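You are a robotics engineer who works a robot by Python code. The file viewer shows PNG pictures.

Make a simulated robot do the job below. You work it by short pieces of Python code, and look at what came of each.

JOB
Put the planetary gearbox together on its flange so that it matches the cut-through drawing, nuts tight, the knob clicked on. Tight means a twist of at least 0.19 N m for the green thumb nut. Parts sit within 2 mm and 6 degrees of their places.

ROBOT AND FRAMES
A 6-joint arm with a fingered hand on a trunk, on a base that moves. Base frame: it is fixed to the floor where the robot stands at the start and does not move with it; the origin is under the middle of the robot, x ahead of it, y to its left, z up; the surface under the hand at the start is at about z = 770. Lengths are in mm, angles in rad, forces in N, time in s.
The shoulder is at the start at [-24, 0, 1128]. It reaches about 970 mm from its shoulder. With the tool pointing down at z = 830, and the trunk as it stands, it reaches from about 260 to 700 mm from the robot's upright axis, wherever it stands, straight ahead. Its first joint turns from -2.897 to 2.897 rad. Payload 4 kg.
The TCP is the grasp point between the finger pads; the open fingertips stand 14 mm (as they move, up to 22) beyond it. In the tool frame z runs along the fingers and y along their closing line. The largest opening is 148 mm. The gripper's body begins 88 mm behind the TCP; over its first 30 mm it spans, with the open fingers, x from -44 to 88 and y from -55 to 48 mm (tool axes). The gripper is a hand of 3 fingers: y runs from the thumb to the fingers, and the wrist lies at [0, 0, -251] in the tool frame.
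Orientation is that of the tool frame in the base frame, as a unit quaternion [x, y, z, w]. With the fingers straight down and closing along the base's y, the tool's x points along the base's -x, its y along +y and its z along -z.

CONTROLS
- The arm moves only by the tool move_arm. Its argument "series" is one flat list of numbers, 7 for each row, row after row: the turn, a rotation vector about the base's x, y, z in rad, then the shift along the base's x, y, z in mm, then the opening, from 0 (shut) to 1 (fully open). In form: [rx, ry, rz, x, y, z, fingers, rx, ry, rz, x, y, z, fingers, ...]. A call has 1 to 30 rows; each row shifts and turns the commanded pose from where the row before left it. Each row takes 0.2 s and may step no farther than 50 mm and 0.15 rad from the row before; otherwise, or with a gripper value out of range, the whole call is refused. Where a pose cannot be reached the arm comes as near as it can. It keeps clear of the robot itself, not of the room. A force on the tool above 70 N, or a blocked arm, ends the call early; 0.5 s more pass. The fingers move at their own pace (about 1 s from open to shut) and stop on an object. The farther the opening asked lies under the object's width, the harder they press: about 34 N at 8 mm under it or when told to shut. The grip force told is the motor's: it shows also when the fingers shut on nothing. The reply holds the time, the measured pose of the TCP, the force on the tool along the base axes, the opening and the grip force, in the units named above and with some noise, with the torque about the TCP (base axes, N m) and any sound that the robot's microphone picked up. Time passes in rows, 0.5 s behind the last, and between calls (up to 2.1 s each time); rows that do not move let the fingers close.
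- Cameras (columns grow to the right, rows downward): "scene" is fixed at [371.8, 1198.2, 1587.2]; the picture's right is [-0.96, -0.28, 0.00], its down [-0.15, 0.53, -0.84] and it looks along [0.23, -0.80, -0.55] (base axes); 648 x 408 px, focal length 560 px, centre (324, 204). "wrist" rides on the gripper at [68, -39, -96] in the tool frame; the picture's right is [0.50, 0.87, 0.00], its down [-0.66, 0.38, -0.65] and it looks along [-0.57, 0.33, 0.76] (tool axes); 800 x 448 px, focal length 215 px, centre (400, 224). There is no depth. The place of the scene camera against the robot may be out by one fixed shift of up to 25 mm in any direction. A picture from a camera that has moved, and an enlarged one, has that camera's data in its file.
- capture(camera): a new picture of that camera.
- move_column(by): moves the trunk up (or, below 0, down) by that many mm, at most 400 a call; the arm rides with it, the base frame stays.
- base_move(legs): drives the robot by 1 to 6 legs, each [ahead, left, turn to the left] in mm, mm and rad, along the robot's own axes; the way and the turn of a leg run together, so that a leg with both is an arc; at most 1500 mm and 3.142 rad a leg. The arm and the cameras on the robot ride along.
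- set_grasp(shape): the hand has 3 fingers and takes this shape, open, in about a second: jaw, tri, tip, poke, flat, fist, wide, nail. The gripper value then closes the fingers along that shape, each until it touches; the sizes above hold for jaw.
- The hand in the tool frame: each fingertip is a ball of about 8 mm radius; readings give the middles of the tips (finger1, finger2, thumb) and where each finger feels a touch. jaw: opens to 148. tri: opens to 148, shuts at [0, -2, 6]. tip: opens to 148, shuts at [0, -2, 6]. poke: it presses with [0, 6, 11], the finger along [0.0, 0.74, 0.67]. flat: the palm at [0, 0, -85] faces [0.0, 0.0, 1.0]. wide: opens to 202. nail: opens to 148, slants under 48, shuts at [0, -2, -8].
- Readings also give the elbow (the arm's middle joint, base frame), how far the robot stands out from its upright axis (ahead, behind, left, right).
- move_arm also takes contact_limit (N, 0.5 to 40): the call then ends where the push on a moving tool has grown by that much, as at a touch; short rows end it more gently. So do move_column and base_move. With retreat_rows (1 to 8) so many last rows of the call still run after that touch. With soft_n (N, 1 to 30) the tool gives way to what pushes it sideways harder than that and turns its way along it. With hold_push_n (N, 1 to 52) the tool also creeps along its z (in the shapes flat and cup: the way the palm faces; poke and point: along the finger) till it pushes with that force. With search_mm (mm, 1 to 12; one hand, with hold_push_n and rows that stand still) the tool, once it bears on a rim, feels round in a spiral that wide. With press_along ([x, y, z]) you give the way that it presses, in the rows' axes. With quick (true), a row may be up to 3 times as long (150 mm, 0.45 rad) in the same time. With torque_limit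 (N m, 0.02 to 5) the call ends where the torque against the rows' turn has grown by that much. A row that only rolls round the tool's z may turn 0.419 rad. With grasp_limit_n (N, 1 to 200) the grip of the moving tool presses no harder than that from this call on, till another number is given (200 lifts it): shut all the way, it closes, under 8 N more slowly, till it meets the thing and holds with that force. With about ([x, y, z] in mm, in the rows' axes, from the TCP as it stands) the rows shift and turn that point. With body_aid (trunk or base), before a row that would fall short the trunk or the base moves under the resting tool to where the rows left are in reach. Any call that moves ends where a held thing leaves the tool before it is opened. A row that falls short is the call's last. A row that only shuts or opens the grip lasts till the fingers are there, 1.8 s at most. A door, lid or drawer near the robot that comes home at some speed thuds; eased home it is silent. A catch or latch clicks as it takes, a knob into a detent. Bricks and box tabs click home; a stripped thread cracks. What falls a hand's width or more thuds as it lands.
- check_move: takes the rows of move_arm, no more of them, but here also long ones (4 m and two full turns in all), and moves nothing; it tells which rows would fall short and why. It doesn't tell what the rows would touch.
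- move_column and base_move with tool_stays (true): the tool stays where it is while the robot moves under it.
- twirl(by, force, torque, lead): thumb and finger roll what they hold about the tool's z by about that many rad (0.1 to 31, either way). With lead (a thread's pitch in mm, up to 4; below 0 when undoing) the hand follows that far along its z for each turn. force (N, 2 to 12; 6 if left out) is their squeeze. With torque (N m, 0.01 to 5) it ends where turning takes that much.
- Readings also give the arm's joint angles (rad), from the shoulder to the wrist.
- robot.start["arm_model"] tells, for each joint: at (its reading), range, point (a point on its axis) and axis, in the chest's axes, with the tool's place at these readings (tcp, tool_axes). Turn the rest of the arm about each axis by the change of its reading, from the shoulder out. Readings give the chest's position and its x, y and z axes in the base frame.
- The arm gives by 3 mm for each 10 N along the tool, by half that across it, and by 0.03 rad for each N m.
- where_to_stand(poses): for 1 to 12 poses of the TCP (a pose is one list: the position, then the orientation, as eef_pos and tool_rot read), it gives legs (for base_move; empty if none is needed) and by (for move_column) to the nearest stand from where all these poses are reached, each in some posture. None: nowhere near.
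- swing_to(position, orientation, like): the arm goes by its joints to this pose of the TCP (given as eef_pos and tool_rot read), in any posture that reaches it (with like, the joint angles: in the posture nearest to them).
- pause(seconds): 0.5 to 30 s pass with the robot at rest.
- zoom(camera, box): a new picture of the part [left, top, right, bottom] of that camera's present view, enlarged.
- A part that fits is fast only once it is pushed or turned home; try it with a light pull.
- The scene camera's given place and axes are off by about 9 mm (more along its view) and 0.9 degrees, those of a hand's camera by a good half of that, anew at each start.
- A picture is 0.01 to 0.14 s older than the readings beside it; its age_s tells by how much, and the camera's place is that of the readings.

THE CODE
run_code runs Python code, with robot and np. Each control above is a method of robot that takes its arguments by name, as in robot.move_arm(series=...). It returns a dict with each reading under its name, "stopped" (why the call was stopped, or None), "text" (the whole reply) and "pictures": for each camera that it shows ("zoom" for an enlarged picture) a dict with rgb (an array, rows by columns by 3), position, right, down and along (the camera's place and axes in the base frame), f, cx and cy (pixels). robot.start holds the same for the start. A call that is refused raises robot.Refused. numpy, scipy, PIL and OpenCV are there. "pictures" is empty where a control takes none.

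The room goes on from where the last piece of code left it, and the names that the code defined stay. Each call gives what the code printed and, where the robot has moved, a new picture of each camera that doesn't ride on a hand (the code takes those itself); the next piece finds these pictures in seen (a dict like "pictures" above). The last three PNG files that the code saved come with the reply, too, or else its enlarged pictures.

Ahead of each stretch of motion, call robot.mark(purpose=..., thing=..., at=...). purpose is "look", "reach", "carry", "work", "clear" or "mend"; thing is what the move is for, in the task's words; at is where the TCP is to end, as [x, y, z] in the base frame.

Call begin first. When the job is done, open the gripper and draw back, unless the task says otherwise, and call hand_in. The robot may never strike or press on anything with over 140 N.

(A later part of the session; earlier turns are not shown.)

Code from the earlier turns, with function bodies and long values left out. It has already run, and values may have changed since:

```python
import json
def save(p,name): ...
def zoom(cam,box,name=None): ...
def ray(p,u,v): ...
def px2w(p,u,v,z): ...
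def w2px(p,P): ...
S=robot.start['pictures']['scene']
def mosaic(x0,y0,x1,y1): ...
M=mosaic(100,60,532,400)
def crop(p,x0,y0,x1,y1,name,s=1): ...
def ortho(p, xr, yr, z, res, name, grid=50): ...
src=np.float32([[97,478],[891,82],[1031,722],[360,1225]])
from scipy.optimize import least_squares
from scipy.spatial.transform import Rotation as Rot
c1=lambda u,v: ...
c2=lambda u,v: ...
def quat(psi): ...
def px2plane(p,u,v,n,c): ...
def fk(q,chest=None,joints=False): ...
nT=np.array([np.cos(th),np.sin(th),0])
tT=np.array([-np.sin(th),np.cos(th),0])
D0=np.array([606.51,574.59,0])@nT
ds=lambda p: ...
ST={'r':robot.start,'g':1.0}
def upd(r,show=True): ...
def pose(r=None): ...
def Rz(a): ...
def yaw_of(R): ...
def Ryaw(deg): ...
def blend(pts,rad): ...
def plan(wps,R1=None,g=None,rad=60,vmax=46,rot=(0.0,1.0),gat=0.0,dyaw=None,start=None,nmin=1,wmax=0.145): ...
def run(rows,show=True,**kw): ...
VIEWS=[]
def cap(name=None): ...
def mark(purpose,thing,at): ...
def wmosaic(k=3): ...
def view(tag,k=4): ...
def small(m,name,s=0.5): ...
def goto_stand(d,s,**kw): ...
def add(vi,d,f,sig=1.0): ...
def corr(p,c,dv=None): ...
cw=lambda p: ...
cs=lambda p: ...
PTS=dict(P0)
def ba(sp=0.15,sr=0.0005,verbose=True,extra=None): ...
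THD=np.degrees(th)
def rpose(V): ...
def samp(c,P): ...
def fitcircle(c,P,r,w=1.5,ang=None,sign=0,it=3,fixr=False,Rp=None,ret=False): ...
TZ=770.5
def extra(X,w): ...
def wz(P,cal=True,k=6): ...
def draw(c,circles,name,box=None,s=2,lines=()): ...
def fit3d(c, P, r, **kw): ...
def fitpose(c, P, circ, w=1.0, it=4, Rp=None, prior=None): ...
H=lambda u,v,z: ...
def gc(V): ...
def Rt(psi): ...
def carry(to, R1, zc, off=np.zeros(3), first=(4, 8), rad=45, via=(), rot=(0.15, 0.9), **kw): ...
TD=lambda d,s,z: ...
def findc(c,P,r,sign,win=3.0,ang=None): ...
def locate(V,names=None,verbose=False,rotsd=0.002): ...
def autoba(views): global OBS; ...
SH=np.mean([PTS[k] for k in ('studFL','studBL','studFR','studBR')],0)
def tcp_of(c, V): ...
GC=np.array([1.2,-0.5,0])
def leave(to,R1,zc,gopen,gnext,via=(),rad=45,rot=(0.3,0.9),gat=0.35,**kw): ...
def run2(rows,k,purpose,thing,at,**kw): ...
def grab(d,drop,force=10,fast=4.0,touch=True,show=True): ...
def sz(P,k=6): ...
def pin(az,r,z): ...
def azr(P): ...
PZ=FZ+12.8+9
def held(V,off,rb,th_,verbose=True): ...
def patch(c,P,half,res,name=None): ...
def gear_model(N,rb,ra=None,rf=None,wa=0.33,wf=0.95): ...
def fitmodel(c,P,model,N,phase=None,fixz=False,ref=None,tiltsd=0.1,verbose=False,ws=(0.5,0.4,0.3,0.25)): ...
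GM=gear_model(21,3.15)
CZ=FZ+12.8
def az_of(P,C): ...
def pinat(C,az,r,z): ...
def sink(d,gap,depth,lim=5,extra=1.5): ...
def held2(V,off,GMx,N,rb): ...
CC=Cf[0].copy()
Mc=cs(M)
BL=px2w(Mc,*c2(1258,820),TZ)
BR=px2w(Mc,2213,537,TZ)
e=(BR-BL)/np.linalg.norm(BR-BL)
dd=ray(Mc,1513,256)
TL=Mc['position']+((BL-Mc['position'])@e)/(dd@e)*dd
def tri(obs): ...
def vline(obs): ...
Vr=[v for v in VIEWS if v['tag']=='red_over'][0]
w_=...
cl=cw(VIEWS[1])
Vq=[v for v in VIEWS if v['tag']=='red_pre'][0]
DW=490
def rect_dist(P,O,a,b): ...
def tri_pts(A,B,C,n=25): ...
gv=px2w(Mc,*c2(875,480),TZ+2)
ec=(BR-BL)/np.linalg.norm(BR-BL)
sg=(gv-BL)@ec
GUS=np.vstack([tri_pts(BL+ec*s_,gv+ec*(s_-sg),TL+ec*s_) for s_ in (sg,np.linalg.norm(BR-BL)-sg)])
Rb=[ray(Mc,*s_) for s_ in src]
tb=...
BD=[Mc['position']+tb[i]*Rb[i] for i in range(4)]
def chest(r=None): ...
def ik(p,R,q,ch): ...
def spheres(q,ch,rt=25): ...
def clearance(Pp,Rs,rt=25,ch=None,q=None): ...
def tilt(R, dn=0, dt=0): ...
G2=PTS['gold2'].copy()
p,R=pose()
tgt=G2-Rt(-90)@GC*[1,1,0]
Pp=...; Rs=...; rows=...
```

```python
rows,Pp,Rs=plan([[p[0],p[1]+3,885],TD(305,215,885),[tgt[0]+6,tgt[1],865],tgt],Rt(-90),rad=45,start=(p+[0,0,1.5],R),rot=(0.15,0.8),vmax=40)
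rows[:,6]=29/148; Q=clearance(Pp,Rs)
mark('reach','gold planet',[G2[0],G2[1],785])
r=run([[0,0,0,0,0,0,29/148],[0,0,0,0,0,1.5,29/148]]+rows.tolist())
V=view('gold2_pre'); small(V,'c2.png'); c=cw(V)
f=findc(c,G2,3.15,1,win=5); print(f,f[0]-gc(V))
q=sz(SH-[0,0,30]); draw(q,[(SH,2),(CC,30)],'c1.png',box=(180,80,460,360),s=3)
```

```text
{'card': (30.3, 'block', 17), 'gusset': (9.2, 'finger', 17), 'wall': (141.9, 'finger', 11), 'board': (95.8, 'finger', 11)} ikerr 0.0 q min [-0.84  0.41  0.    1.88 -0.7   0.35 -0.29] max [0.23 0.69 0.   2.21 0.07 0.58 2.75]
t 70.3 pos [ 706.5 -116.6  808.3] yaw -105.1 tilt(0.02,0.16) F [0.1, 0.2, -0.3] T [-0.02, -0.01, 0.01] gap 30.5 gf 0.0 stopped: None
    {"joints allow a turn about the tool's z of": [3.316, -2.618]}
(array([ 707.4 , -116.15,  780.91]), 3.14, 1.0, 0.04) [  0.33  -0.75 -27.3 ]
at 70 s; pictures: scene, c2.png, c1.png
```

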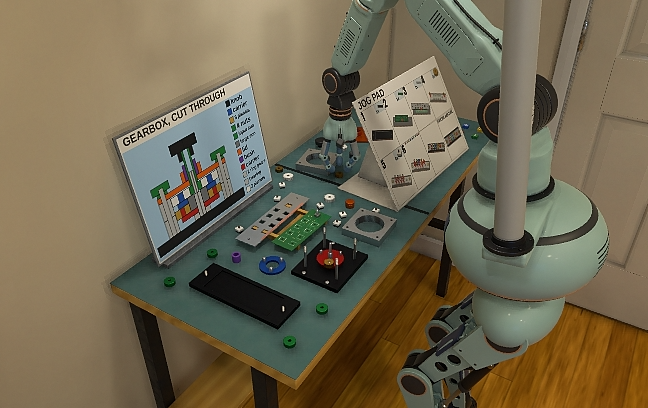

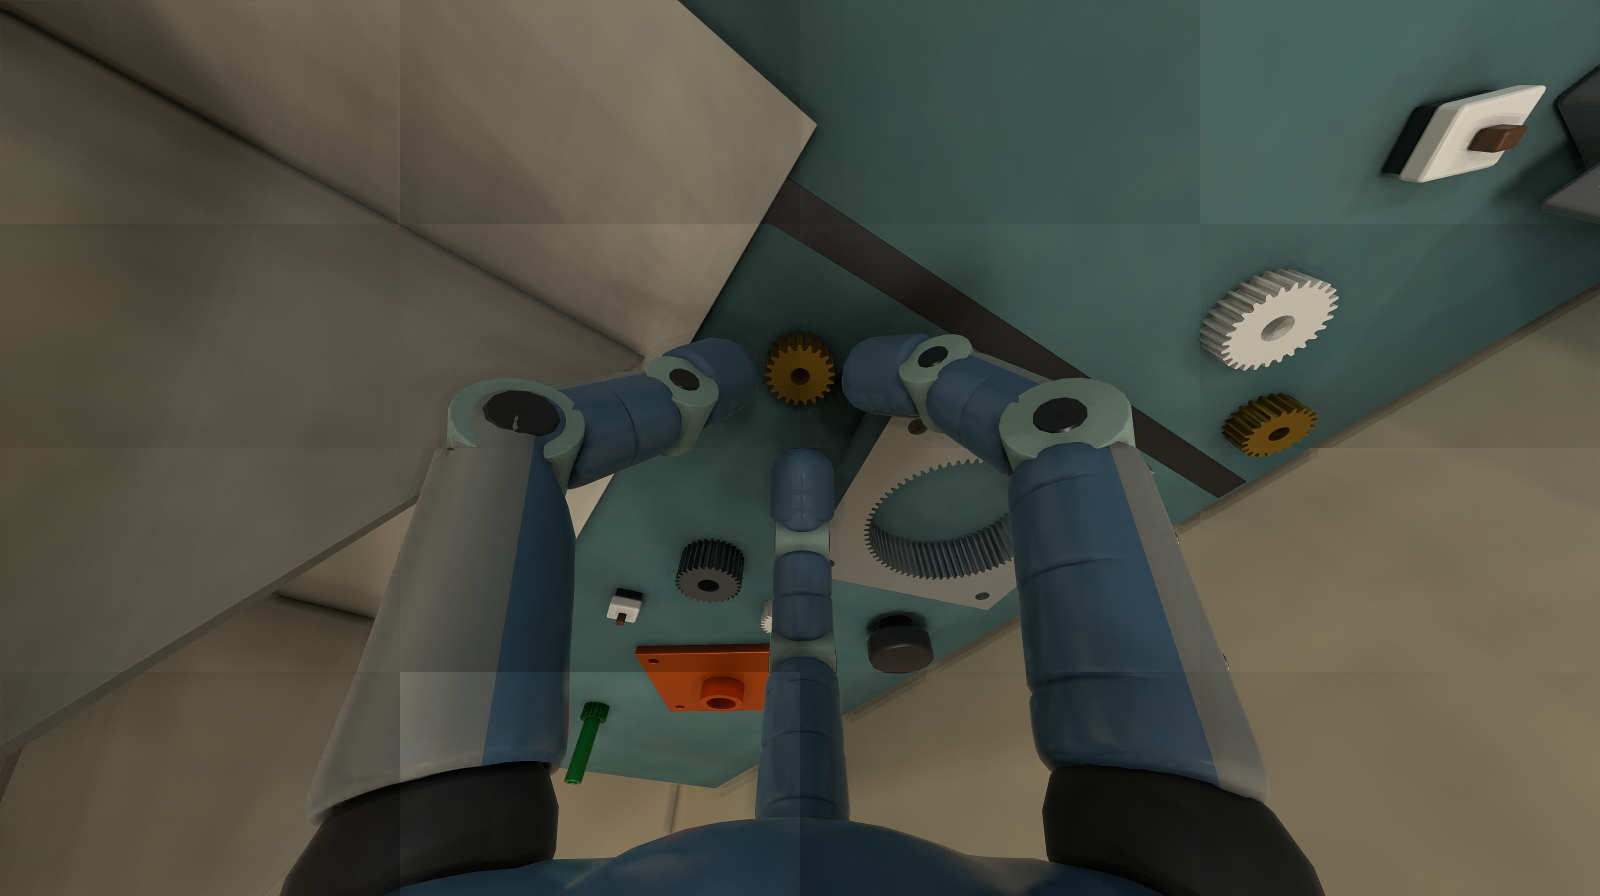

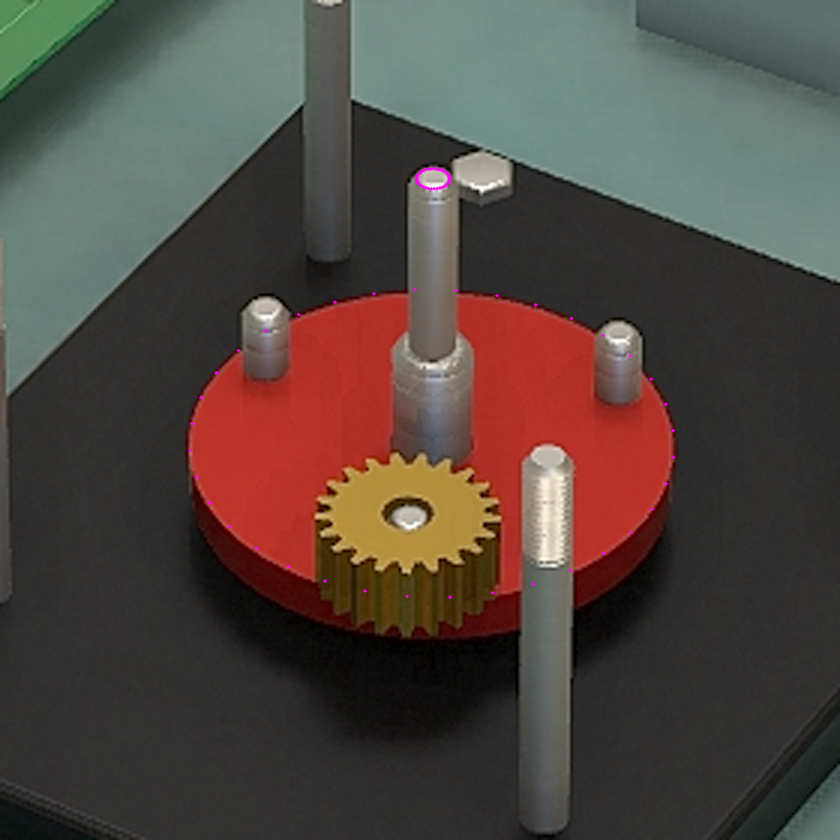

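```python
H=lambda u,v,z:px2w(c,2*u,2*v,z)
for k,uv,h in (('sun',(708,585.5),16),('switchR',(621,621),18),('insun',(573,781),50),('lid',(721,703),18),('knob',(900,657),22),('lidc',(653.5,661),6),('lidd',(679.5,706.5),6),('white2',(1277.5,328),10),('gold3',(1278.5,434),10),('switchW',(1507,137),18),('r2c',(917,427),20.5),('plate',(817,124),2),('gusset',(645,356),2),('foot',(1543,207),8)):
    print(k,ds(H(*uv,TZ+h)),ds(PTS[k]) if k in PTS else '')
    if k not in PTS: PTS[k]=H(*uv,TZ+h)
d=f[0]-gc(V)
r=grab(d,rpose(V)[0][2]-(TZ+14.5))
V=view('gold2_grip'); crop(V,1000,400,2200,1200,'c2.png'); c=cw(V); p,R=rpose(V); print(p)
f=findc(c,G2,3.15,1,win=3); m=fitmodel(c,f[0],GM,21); off=R.T@(m[0]-p); print(m,off)
```

```text
sun (294.5, -46.7) (297.1, -49.3)
switchR (266.4, -97.0) 
insun (288.3, -275.1) 
lid (355.7, -175.8) (357.6, -177.4)
knob (413.7, -52.2) (438.2, -81.6)
lidc (301.0, -163.2) 
lidd (342.4, -230.9) 
white2 (394.7, 157.7) (395.9, 157.0)
gold3 (440.5, 136.8) (442.1, 135.7)
switchW (379.2, 203.2) 
r2c (317.3, 80.3) (318.9, 79.5)
plate (249.4, 131.4) 
gusset (231.4, 49.9) 
foot (420.0, 208.6) 
t 72.6 pos [ 707.9 -118.6  785. ] yaw -105.1 tilt(0.18,0.14) F [0.0, -1.0, 1.5] T [-0.02, 0.03, -0.02] gap 27.1 gf 0.1 stopped: stopped in row 9: the force on the tool changed by as much as was asked; the commanded pose now lies on the row's line, as far along as the tool got
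    {'touch': [[17.9, 11.5, 14.7], [-18.4, 7.8, 15.3], [-1.0, -24.0, 14.4]], "joints allow a turn about the tool's z of": [3.316, -2.618], 'stopped in row 9': "the force on the tool changed by as much as was asked; the commanded pose now lies on the row's line, as far along as the tool got"}
t 73.3 pos [ 708.9 -118.7  787.1] yaw -105.1 tilt(0.02,0.16) F [-0.4, 1.2, 5.2] T [0.06, 0.03, 0.01] gap 9.9 gf 8.2 stopped: None
    {'mean force': [-0.1, 0.21, 3.6], 'touch': [[11.7, 8.2, 13.1], [-8.4, 6.0, 6.8], [-1.4, -11.8, 11.3]], "joints allow a turn about the tool's z of": [3.316, -2.618]}
[[11.7, 8.2, 13.1], [-8.4, 6.0, 6.8], [-1.4, -11.8, 11.3]] [[14.8, 8.5, 6.4], [-14.4, 8.8, 7.2], [0.5, -15.1, 6.8]]
[ 707.56 -117.43  786.44]
(array([ 708.76, -117.08,  779.92]), array([-0.12,  0.17]), np.float64(1.477701149949077), 142, 0.029) [0.62 1.06 6.52]
at 73 s; pictures: scene, c2.png
```

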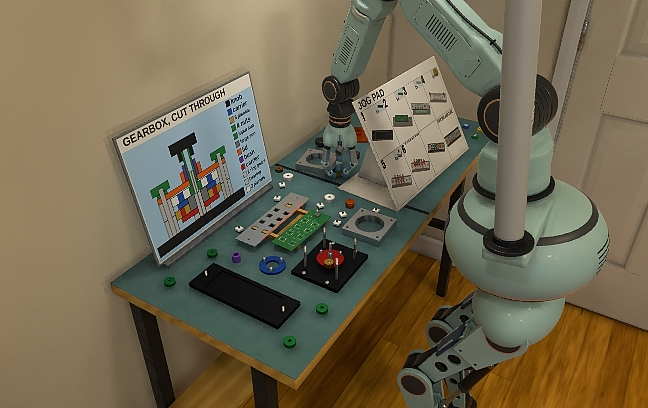

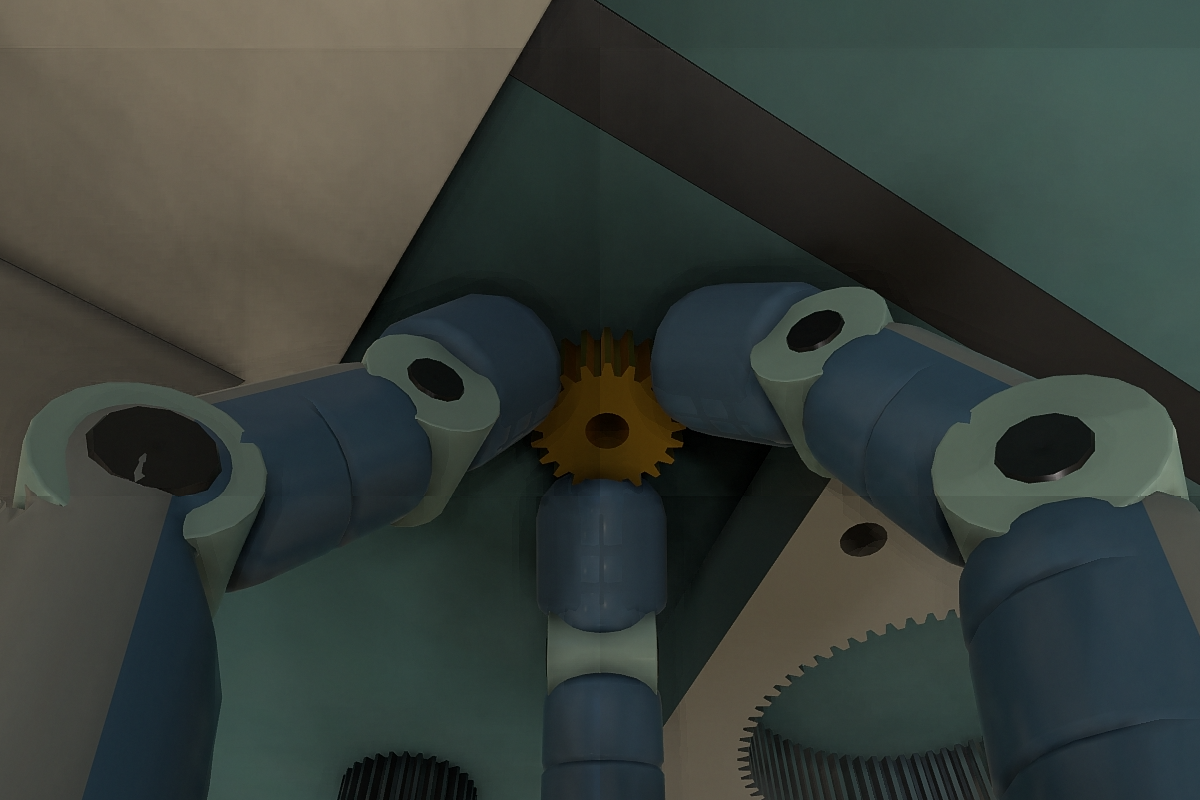

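```python
mark('carry','gold planet',[650,259,810])
r=run([[0,0,0,0,0,3,0],[0,0,0,0,0,5,0]]); print(r.get('touch'),r['fingertips'])
V=view('gold2_lift'); crop(V,1200,500,2000,1150,'c2.png',1.3); c=cw(V); p,R=rpose(V); print(p)
f=findc(c,p+R@off,3.15,1,win=3); m=fitmodel(c,f[0],GM,21); off=R.T@(m[0]-p); print(m,off)
def pins_scene(name='c1.png',azs=(-3,117,237),rp=25.5,zc=None,zp=None,rt=1.6):
    zc=CZ if zc is None else zc; zp=PZ if zp is None else zp
    q=sz(SH-[0,0,30]); Cq=fitcircle(q,[SH[0],SH[1],zc],30,w=1.0,fixr=True); out=[]
    for a in azs:
        f=findc(q,pinat(Cq[0],a,rp,zp),rt,0,win=3); out.append(f); print('pin',f,round(az_of(f[0],Cq[0]),2),np.hypot(*(f[0]-Cq[0])[:2]).round(2))
    print('carrier',Cq,Cq[0]-SH); draw(q,[(f[0],rt) for f in out]+[(Cq[0],30)],name,box=(180,80,460,360),s=4); return q,Cq[0],out
q,Cq,out=pins_scene(azs=(-4,236))
```

```text
t 74.1 pos [ 707.5 -117.8  792.4] yaw -105.1 tilt(0.18,0.14) F [0.1, 1.1, -0.4] T [-0.02, 0.0, -0.03] gap 16.2 gf 10.0 stopped: None
    {'touch': [[8.1, 6.0, 5.9], [-10.1, 5.2, 5.3], [0.1, -9.3, 6.1]], "joints allow a turn about the tool's z of": [3.316, -2.618]}
[[8.1, 6.0, 5.9], [-10.1, 5.2, 5.3], [0.1, -9.3, 6.1]] [[12.7, 8.0, 6.3], [-15.1, 7.8, 5.9], [0.3, -15.0, 7.0]]
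[ 708.17 -117.85  792.4 ]
(array([ 708.83, -117.35,  788.05]), array([-0.04,  0.14]), np.float64(12.405344416963153), 123, 0.029) [0.64 0.5  4.36]
pin (array([649.96, 258.37, 804.29]), 2.0, 0.7, 0.037) -6.03 25.87
pin (array([606.5 , 250.44, 804.29]), 1.79, 0.62, 0.038) 236.94 25.93
carrier (array([625.83, 267.72, 795.29]), 30.0, 0.88) [ -0.04   0.35 -41.2 ]
at 74 s; pictures: scene, c2.png, c1.png
```

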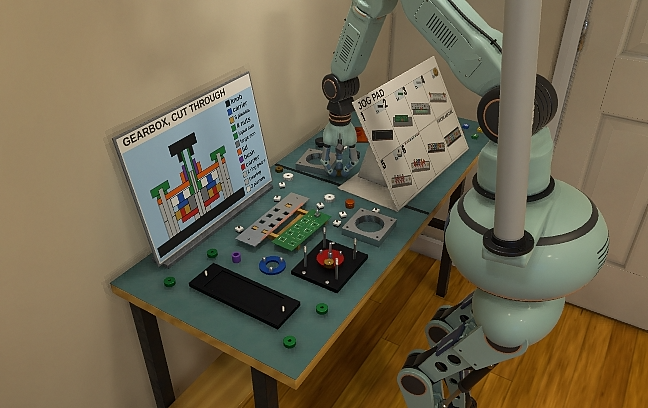

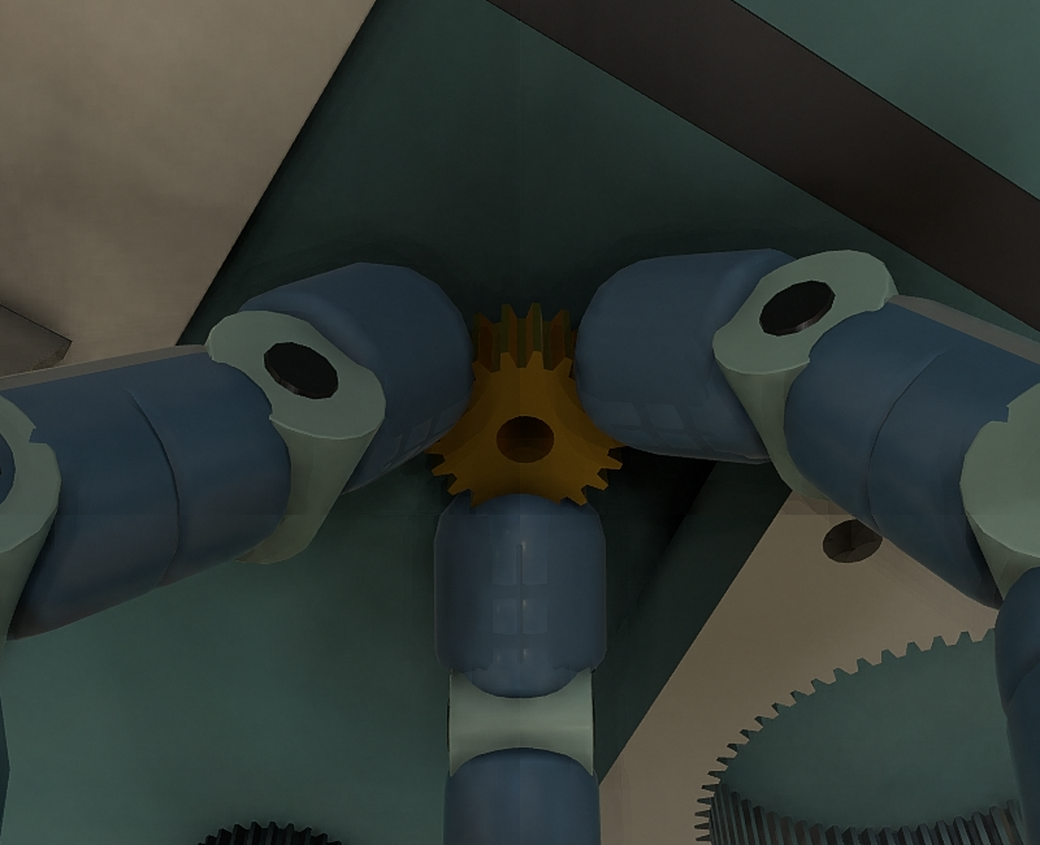

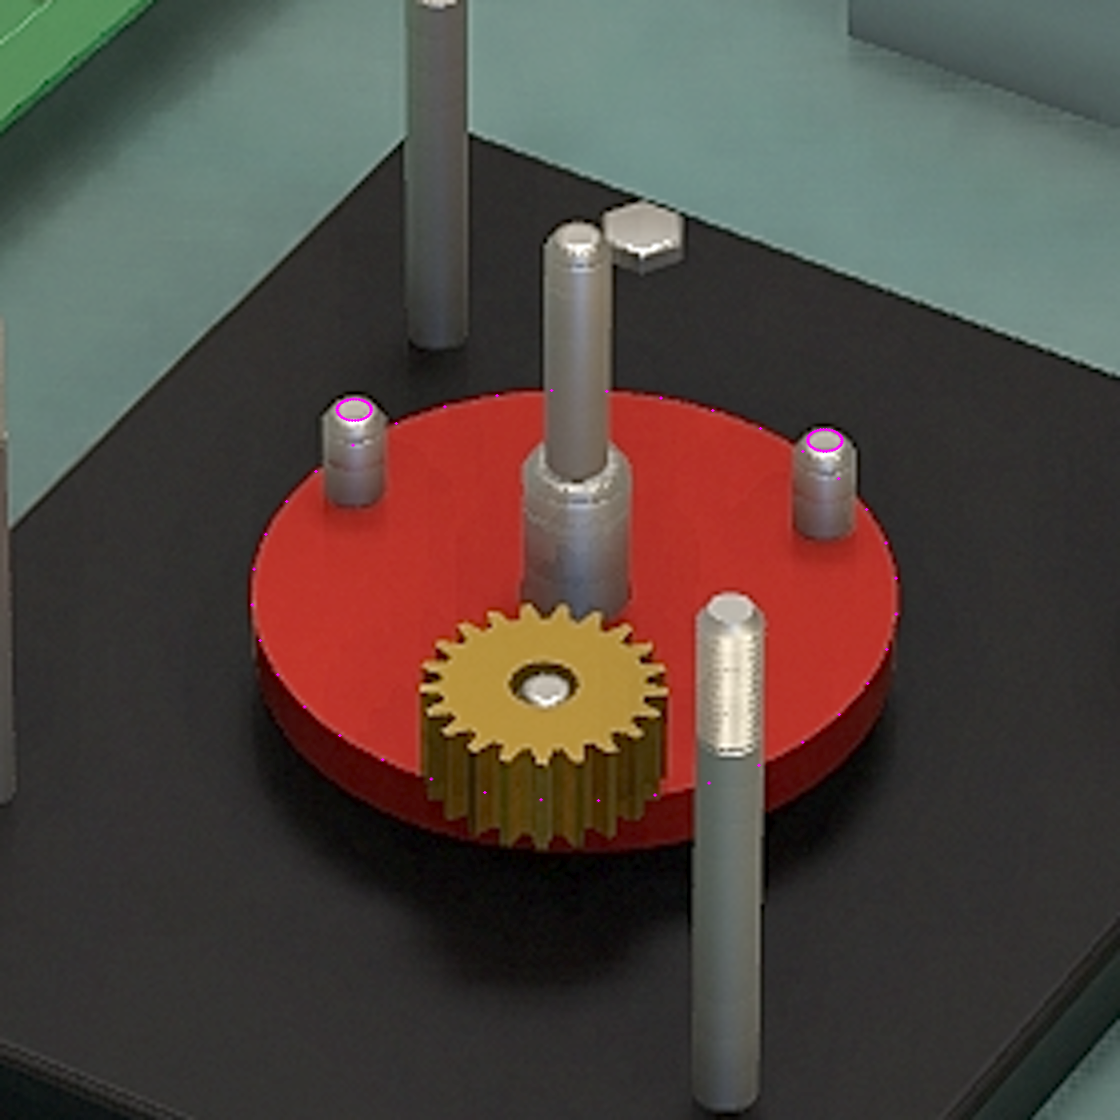

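```python
PZ=CZ+9.2; CC=Cq.copy(); AZ=-4.6
T1=pinat(CC,240+AZ,26.1,PZ); R1=Rt(-141.3); p,R=pose()
tgt=T1-R1@off*[1,1,0]; tgt[2]=PZ+3+10+off[2]
rows,Pp,Rs=plan([[p[0]+6,p[1],865],TD(305,215,880),[tgt[0],tgt[1],880],tgt],R1,rad=35,rot=(0.25,0.8),vmax=40); clearance(Pp,Rs)
mark('carry','gold planet',[tgt[0],tgt[1],811])
r=run(rows); print(r.get('touch'))
V=view('gold2_over'); c,top,n,off=held2(V,off,GM,21,3.15); print('bottom',top-10*n,T1-(top-10*n))
draw(c,[(pinat(CC,a+AZ,25.5,PZ),1.8) for a in (0,120,240)]+[(SH,2),(CC,30),(pinat(CC,240+AZ,25.5,CZ),3)],'c2.png',box=(1300,500,1900,1050),s=2.2)
```

```text
{'card': (25.7, 'wrist', 0), 'gusset': (9.7, 'finger', 0), 'wall': (142.1, 'finger', 6), 'board': (95.4, 'finger', 6)} ikerr 0.0 q min [-0.67  0.37  0.    1.88 -0.44  0.19 -0.31] max [0.23 0.73 0.   2.34 0.09 0.59 2.  ]
t 77.7 pos [604.5 251.4 818.6] yaw -156.1 tilt(-0.36,0.04) F [-0.7, 0.0, 0.6] T [-0.01, 0.03, 0.0] gap 16.6 gf 10.0 stopped: None
    {'touch': [[8.8, 4.4, 5.1], [-9.0, 5.2, 4.7], [0.8, -9.3, 5.2]], "joints allow a turn about the tool's z of": [1.047, -5.061]}
[[8.8, 4.4, 5.1], [-9.0, 5.2, 4.7], [0.8, -9.3, 5.2]]
marks 11 tcp [603.66 250.83 818.97] top [604.63 250.72 814.75] tilt [-0.24  0.21] fit (108, 0.025) off [0.87 0.52 4.21]
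bottom [604.68 250.68 804.75] [ 1.24  0.17 -0.27]
at 78 s; pictures: scene, c2.png
```

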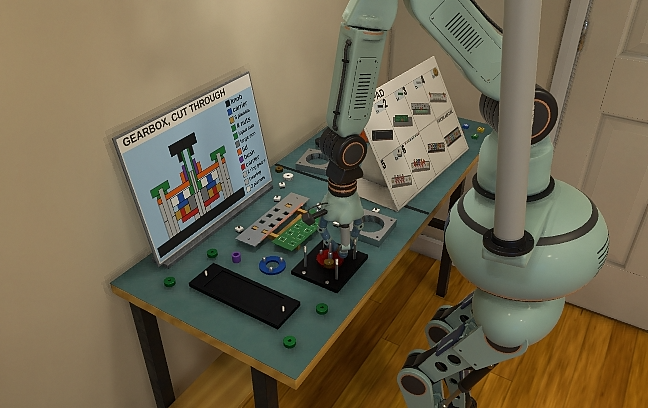

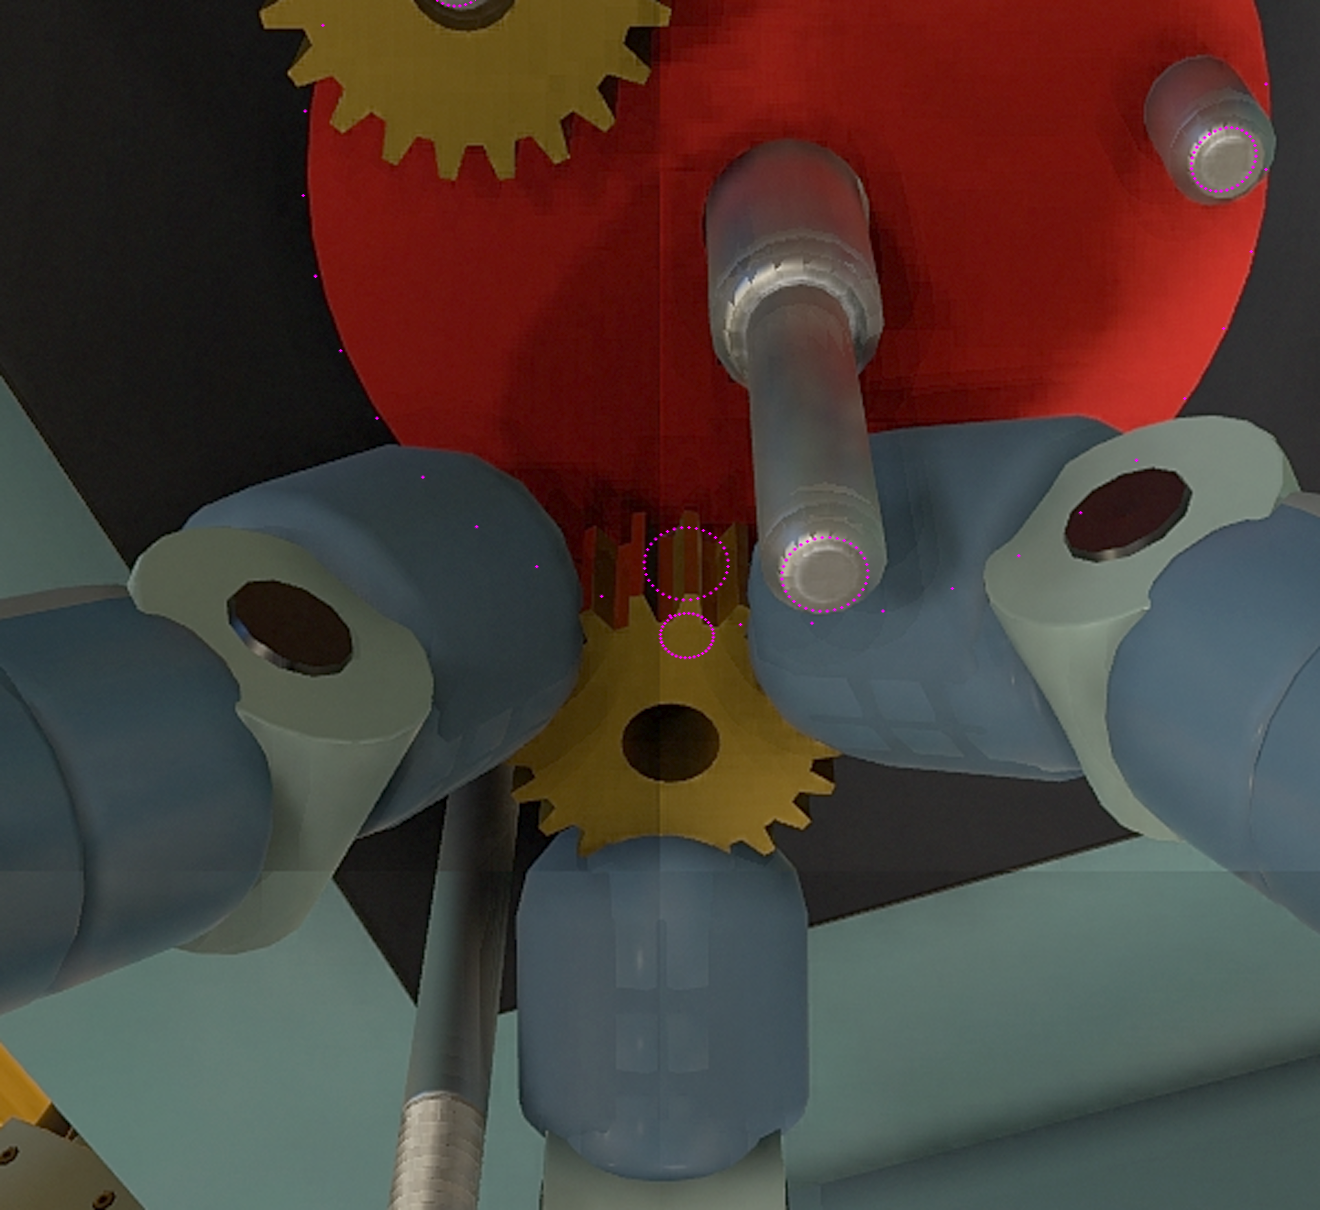

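```python
def carrier_fit(c,Cg,ang=None,w=1.5):
    Cf=fitpose(c,Cg,[(30,0,ang)],w=w,it=5); print('carrier',Cf); return Cf
Cf=carrier_fit(c,CC,np.r_[np.arange(-60,75,1.5),np.arange(135,175,1.5)]); CC=Cf[0]
f0=findc(c,pinat(CC,AZ,25.5,PZ),1.5,0,win=1.5); print(f0,az_of(f0[0],CC))
T1=pinat(CC,240+az_of(f0[0],CC),26.0,PZ); d=T1-(top-10*n); print(d)
r=run([[0,0,0,d[0]*0.85,d[1]*0.85,0,0],[0,0,0,0,0,-1,0],[0,0,0,0,0,-1.5,0]],contact_limit=2)
V=view('gold2_in'); c,top,n,off=held2(V,off,GM,21,3.15); print('bottom',top-10*n,T1-(top-10*n))
Cf=carrier_fit(c,CC,np.r_[np.arange(-60,75,1.5),np.arange(135,175,1.5)],w=2.5)
```

```text
carrier (array([625.99, 267.45, 794.97]), array([-0.04,  0.07]), 0.98)
(array([650.05, 258.33, 804.49]), 1.81, 0.65, 0.033) -5.603612008033707
[ 1.18  0.32 -0.27]
t 78.7 pos [606.1 249.7 817.7] yaw -156.1 tilt(-0.27,0.18) F [0.0, 0.9, -0.4] T [-0.02, 0.03, 0.02] gap 16.8 gf 10.6 stopped: None
    {'touch': [[9.4, 6.6, 5.4], [-8.6, 4.1, 4.7], [0.7, -9.3, 6.1]], "joints allow a turn about the tool's z of": [1.047, -5.061]}
marks 11 tcp [605.87 250.98 818.23] top [606.89 250.82 814.14] tilt [-0.41  0.21] fit (105, 0.027) off [0.89 0.57 4.09]
bottom [606.96 250.78 804.14] [-1.11  0.22  0.35]
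carrier (array([625.97, 267.46, 794.96]), array([-0.08,  0.1 ]), 0.98)
at 79 s; pictures: scene, 680_zoom.png, 681_zoom.png, 682_zoom.png
```

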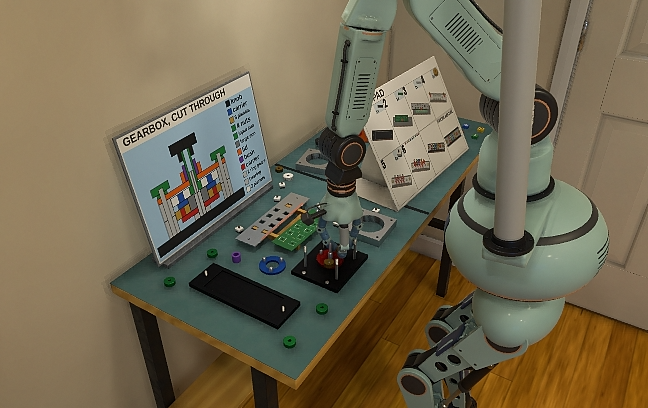

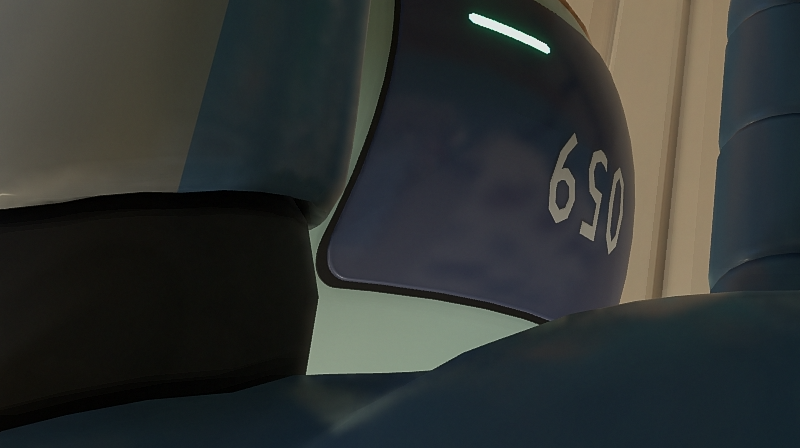

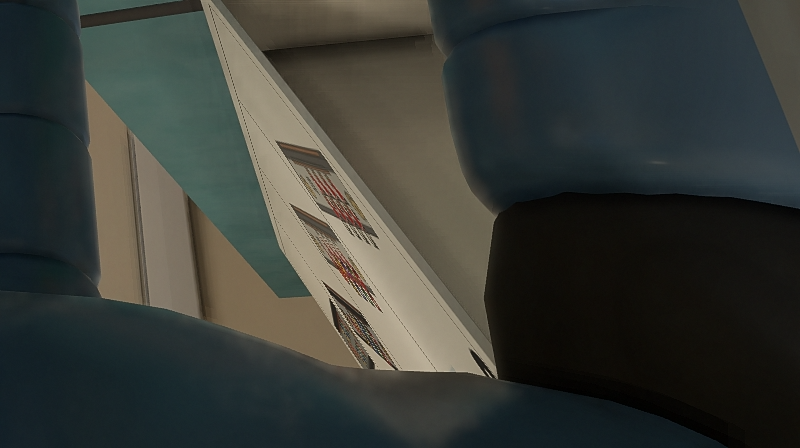

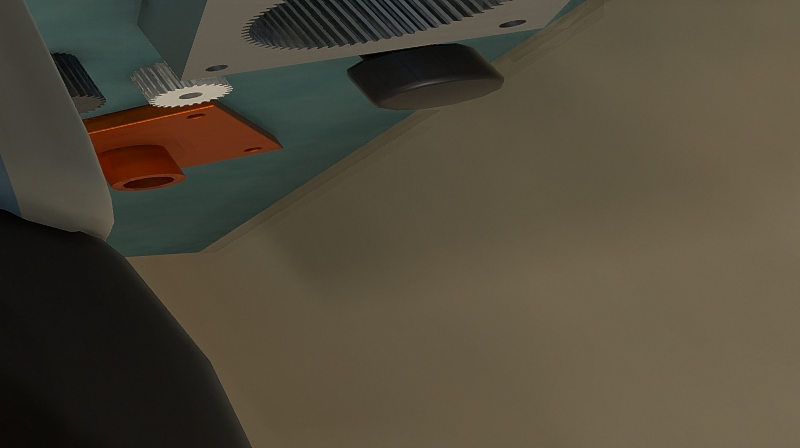

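```python
import re
def cmdpose(n=5):
    ft=np.array(ST['r']['fingertips']); p,R=pose(); out=[]
    for u in (np.arange(n)+0.5)/n-0.5:
        t=robot.check_move(series=[0,0,0,float(u),float(u),float(u),ST['g']])['text']
        out.append(np.array(json.loads(t.split('(base frame): ')[1].split('\n')[0]))-u)
    tips=np.mean(out,0); return (tips-ft@R.T).mean(0)
pc_=cmdpose(); print('cmd',pc_,'eef',pose()[0],'cam',rpose(V)[0],'true',tcp_of(c,V)[0])
crop(V,1300,500,1900,1050,'c2.png',1.5)
```

```text
cmd [606.53 250.19 819.03] eef [606.1 249.7 817.7] cam [606.11 251.37 818.52] true [605.87 250.98 818.23]
at 79 s; pictures: scene, c2.png
```

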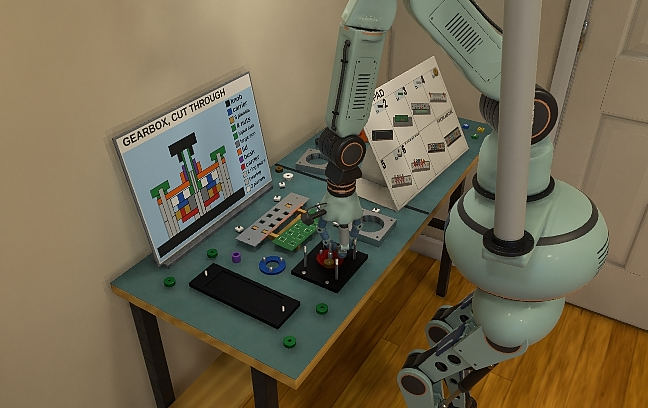

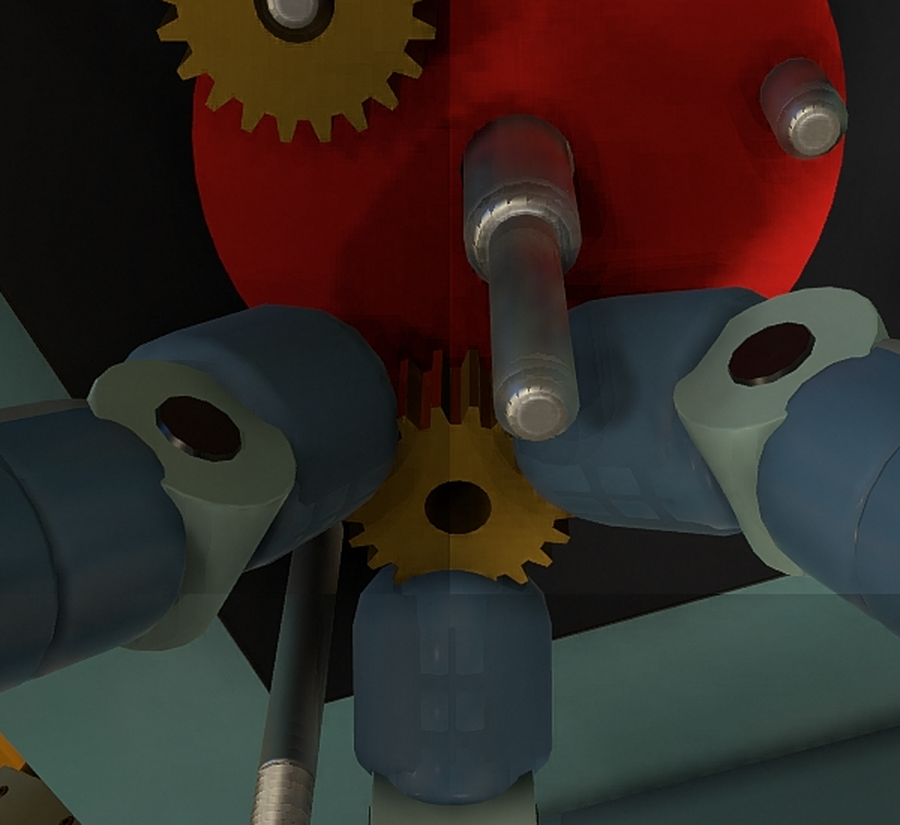

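```python
r=run([[0,0,0,-0.7,0.0,-0.2,0],[0,0,0,0,0,-1,0],[0,0,0,0,0,-1.5,0]]+[[0,0,0,0,0,-2,0]]*3,contact_limit=2.5)
V=view('gold2_in2'); c,top,n,off=held2(V,off,GM,21,3.15); print('bottom',top-10*n,T1-(top-10*n))
Cf=carrier_fit(c,CC,np.r_[np.arange(-60,75,1.5),np.arange(135,175,1.5)],w=2.5); print('cmd',cmdpose(3))
crop(V,1300,500,1900,1050,'c2.png',1.5)
```

```text
t 80.4 pos [603.5 251.7 809.1] yaw -156.0 tilt(-0.36,0.04) F [0.6, 0.2, 0.4] T [-0.01, 0.04, -0.01] gap 16.8 gf 10.4 stopped: None
    {'touch': [[7.7, 5.4, 4.8], [-8.9, 4.5, 4.8], [1.1, -9.2, 4.9]], "joints allow a turn about the tool's z of": [1.047, -5.061]}
marks 11 tcp [605.24 251.75 810.16] top [606.19 251.46 805.93] tilt [-0.27 -0.07] fit (112, 0.031) off [0.77 0.67 4.22]
bottom [606.23 251.47 795.93] [-0.38 -0.47  8.55]
carrier (array([625.74, 267.46, 794.94]), array([0.04, 0.11]), 0.96)
cmd [605.78 250.24 810.3 ]
at 80 s; pictures: scene, c2.png
```

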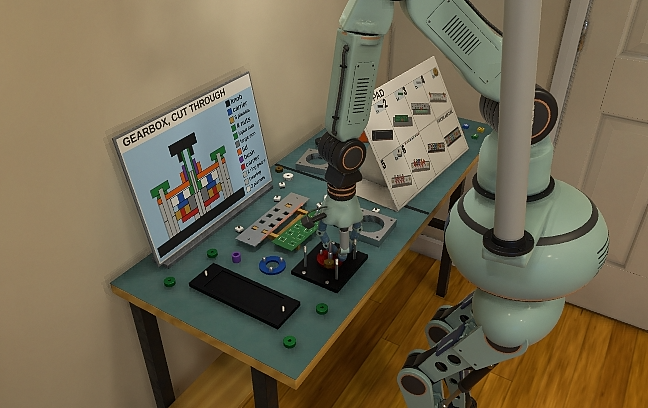

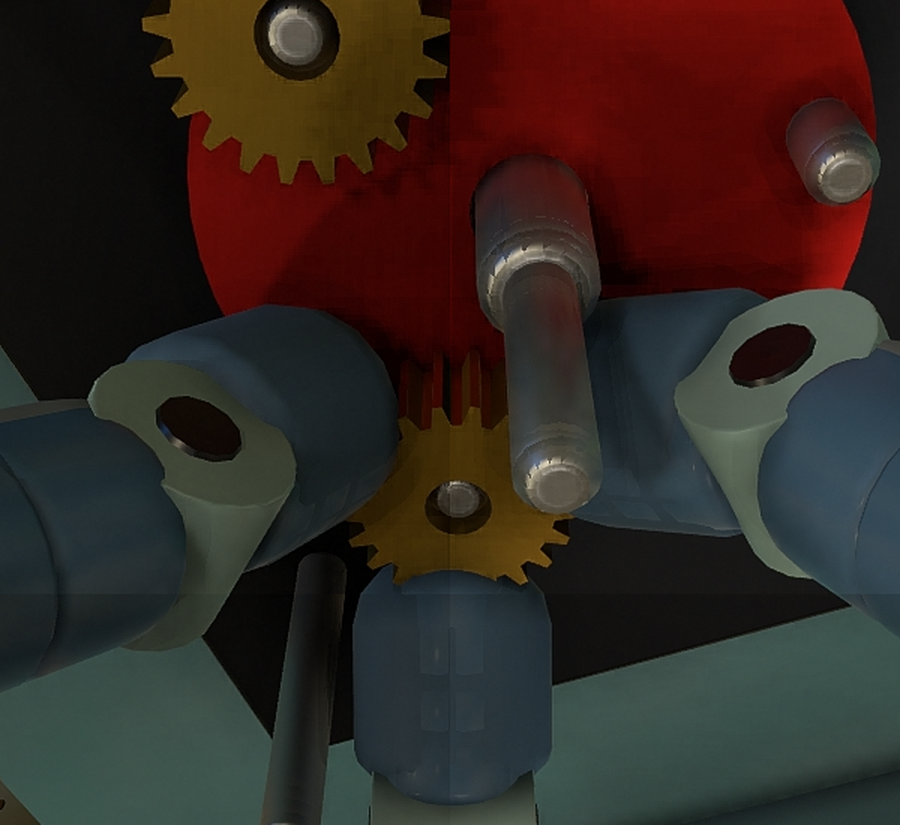

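```python
DW=488
def slowtail(d,g,steps=(0.5,0.33,0.17)): return [[0,0,0]+list(np.array(d,float)*s_)+[g] for s_ in steps]
G3=TD(441.0,136.4,TZ+10); R1=tilt(Rt(-90),-1.5,-1.0)
pc_=cmdpose(3); R=pose()[1]; ST['g']=28/148
tgt=G3.copy(); tgt[2]=808
rows,Pp,Rs=plan([[pc_[0],pc_[1],882],TD(300,165,875),TD(425,120,850),tgt+[0,0,0]],R1,rad=45,start=(pc_+[0,0,1.5],R),rot=(0.15,0.6),vmax=38)
Q=clearance(Pp,Rs,rt=23); print([ds(x)+(round(x[2]),) for x in Pp])
```

```text
{'card': (43.8, 'block', 10), 'gusset': (106.7, 'finger', 12), 'wall': (7.5, 'finger', 17), 'board': (7.3, 'finger', 14)} ikerr 0.0 q min [-0.67  0.36  0.    1.25 -0.46  0.17 -0.13] max [0.1  0.95 0.   2.34 0.05 0.78 2.  ]
[(84.1, 399.9, 812), (84.1, 399.9, 823), (84.7, 399.2, 849), (99.1, 383.5, 878), (124.1, 356.4, 881), (149.3, 328.9, 880), (174.6, 301.4, 879), (199.8, 274.0, 878), (225.1, 246.5, 877), (250.3, 219.0, 877), (275.7, 191.7, 876), (304.6, 168.4, 873), (337.4, 151.6, 868), (371.9, 139.1, 861), (406.0, 128.6, 851), (429.8, 129.0, 830), (438.7, 134.1, 814), (441.0, 136.4, 808)]
at 80 s; pictures: scene
```

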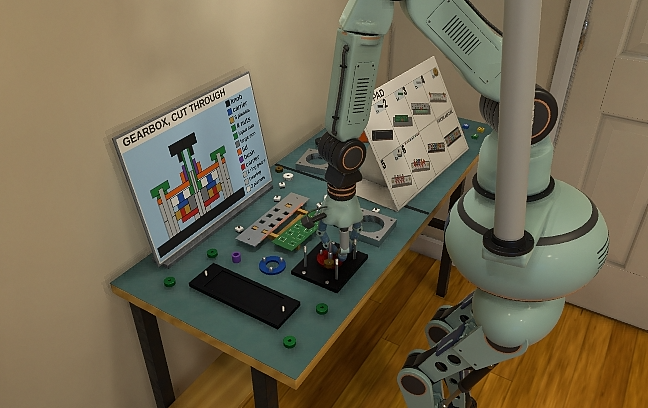

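```python
mid=TD(430,125,824)
rows,Pp,Rs=plan([[pc_[0],pc_[1],882],TD(305,165,875),TD(405,115,845),mid],R1,rad=45,start=(pc_+[0,0,1.5],R),rot=(0.15,0.65),vmax=38)
Q=clearance(list(Pp)+[tgt],list(Rs)+[R1],rt=23)
g=28/148
mark('reach','gold planet',[G3[0],G3[1],785])
r=run([[0,0,0,0,0,0,g],[0,0,0,0,0,1.5,g]]+rows.tolist()+slowtail(tgt-mid,g,(0.35,0.3,0.22,0.13)))
V=view('gold3_pre'); small(V,'c2.png'); c=cw(V)
f=findc(c,G3,3.15,1,win=5); print(f,f[0]-gc(V),'cmd',cmdpose(3))
q=zoom('scene',[200,40,380,200],'c1.png')
```

```text
{'card': (48.4, 'block', 10), 'gusset': (105.3, 'finger', 12), 'wall': (7.5, 'finger', 18), 'board': (12.6, 'wrist', 18)} ikerr 0.0 q min [-0.67  0.36  0.    1.25 -0.46  0.17 -0.14] max [0.11 0.95 0.   2.34 0.05 0.78 2.  ]
t 86.1 pos [880.5 -96.6 806.2] yaw -105.7 tilt(2.01,0.95) F [0.3, 0.9, 0.5] T [0.0, -0.01, 0.02] gap 27.8 gf 0.0 stopped: None
    {"joints allow a turn about the tool's z of": [2.967, -2.793]}
(array([880.83, -97.08, 780.5 ]), 3.13, 1.0, 0.04) [  0.48  -2.18 -26.05] cmd [881.17 -96.9  807.14]
at 86 s; pictures: scene, c2.png, c1.png
```

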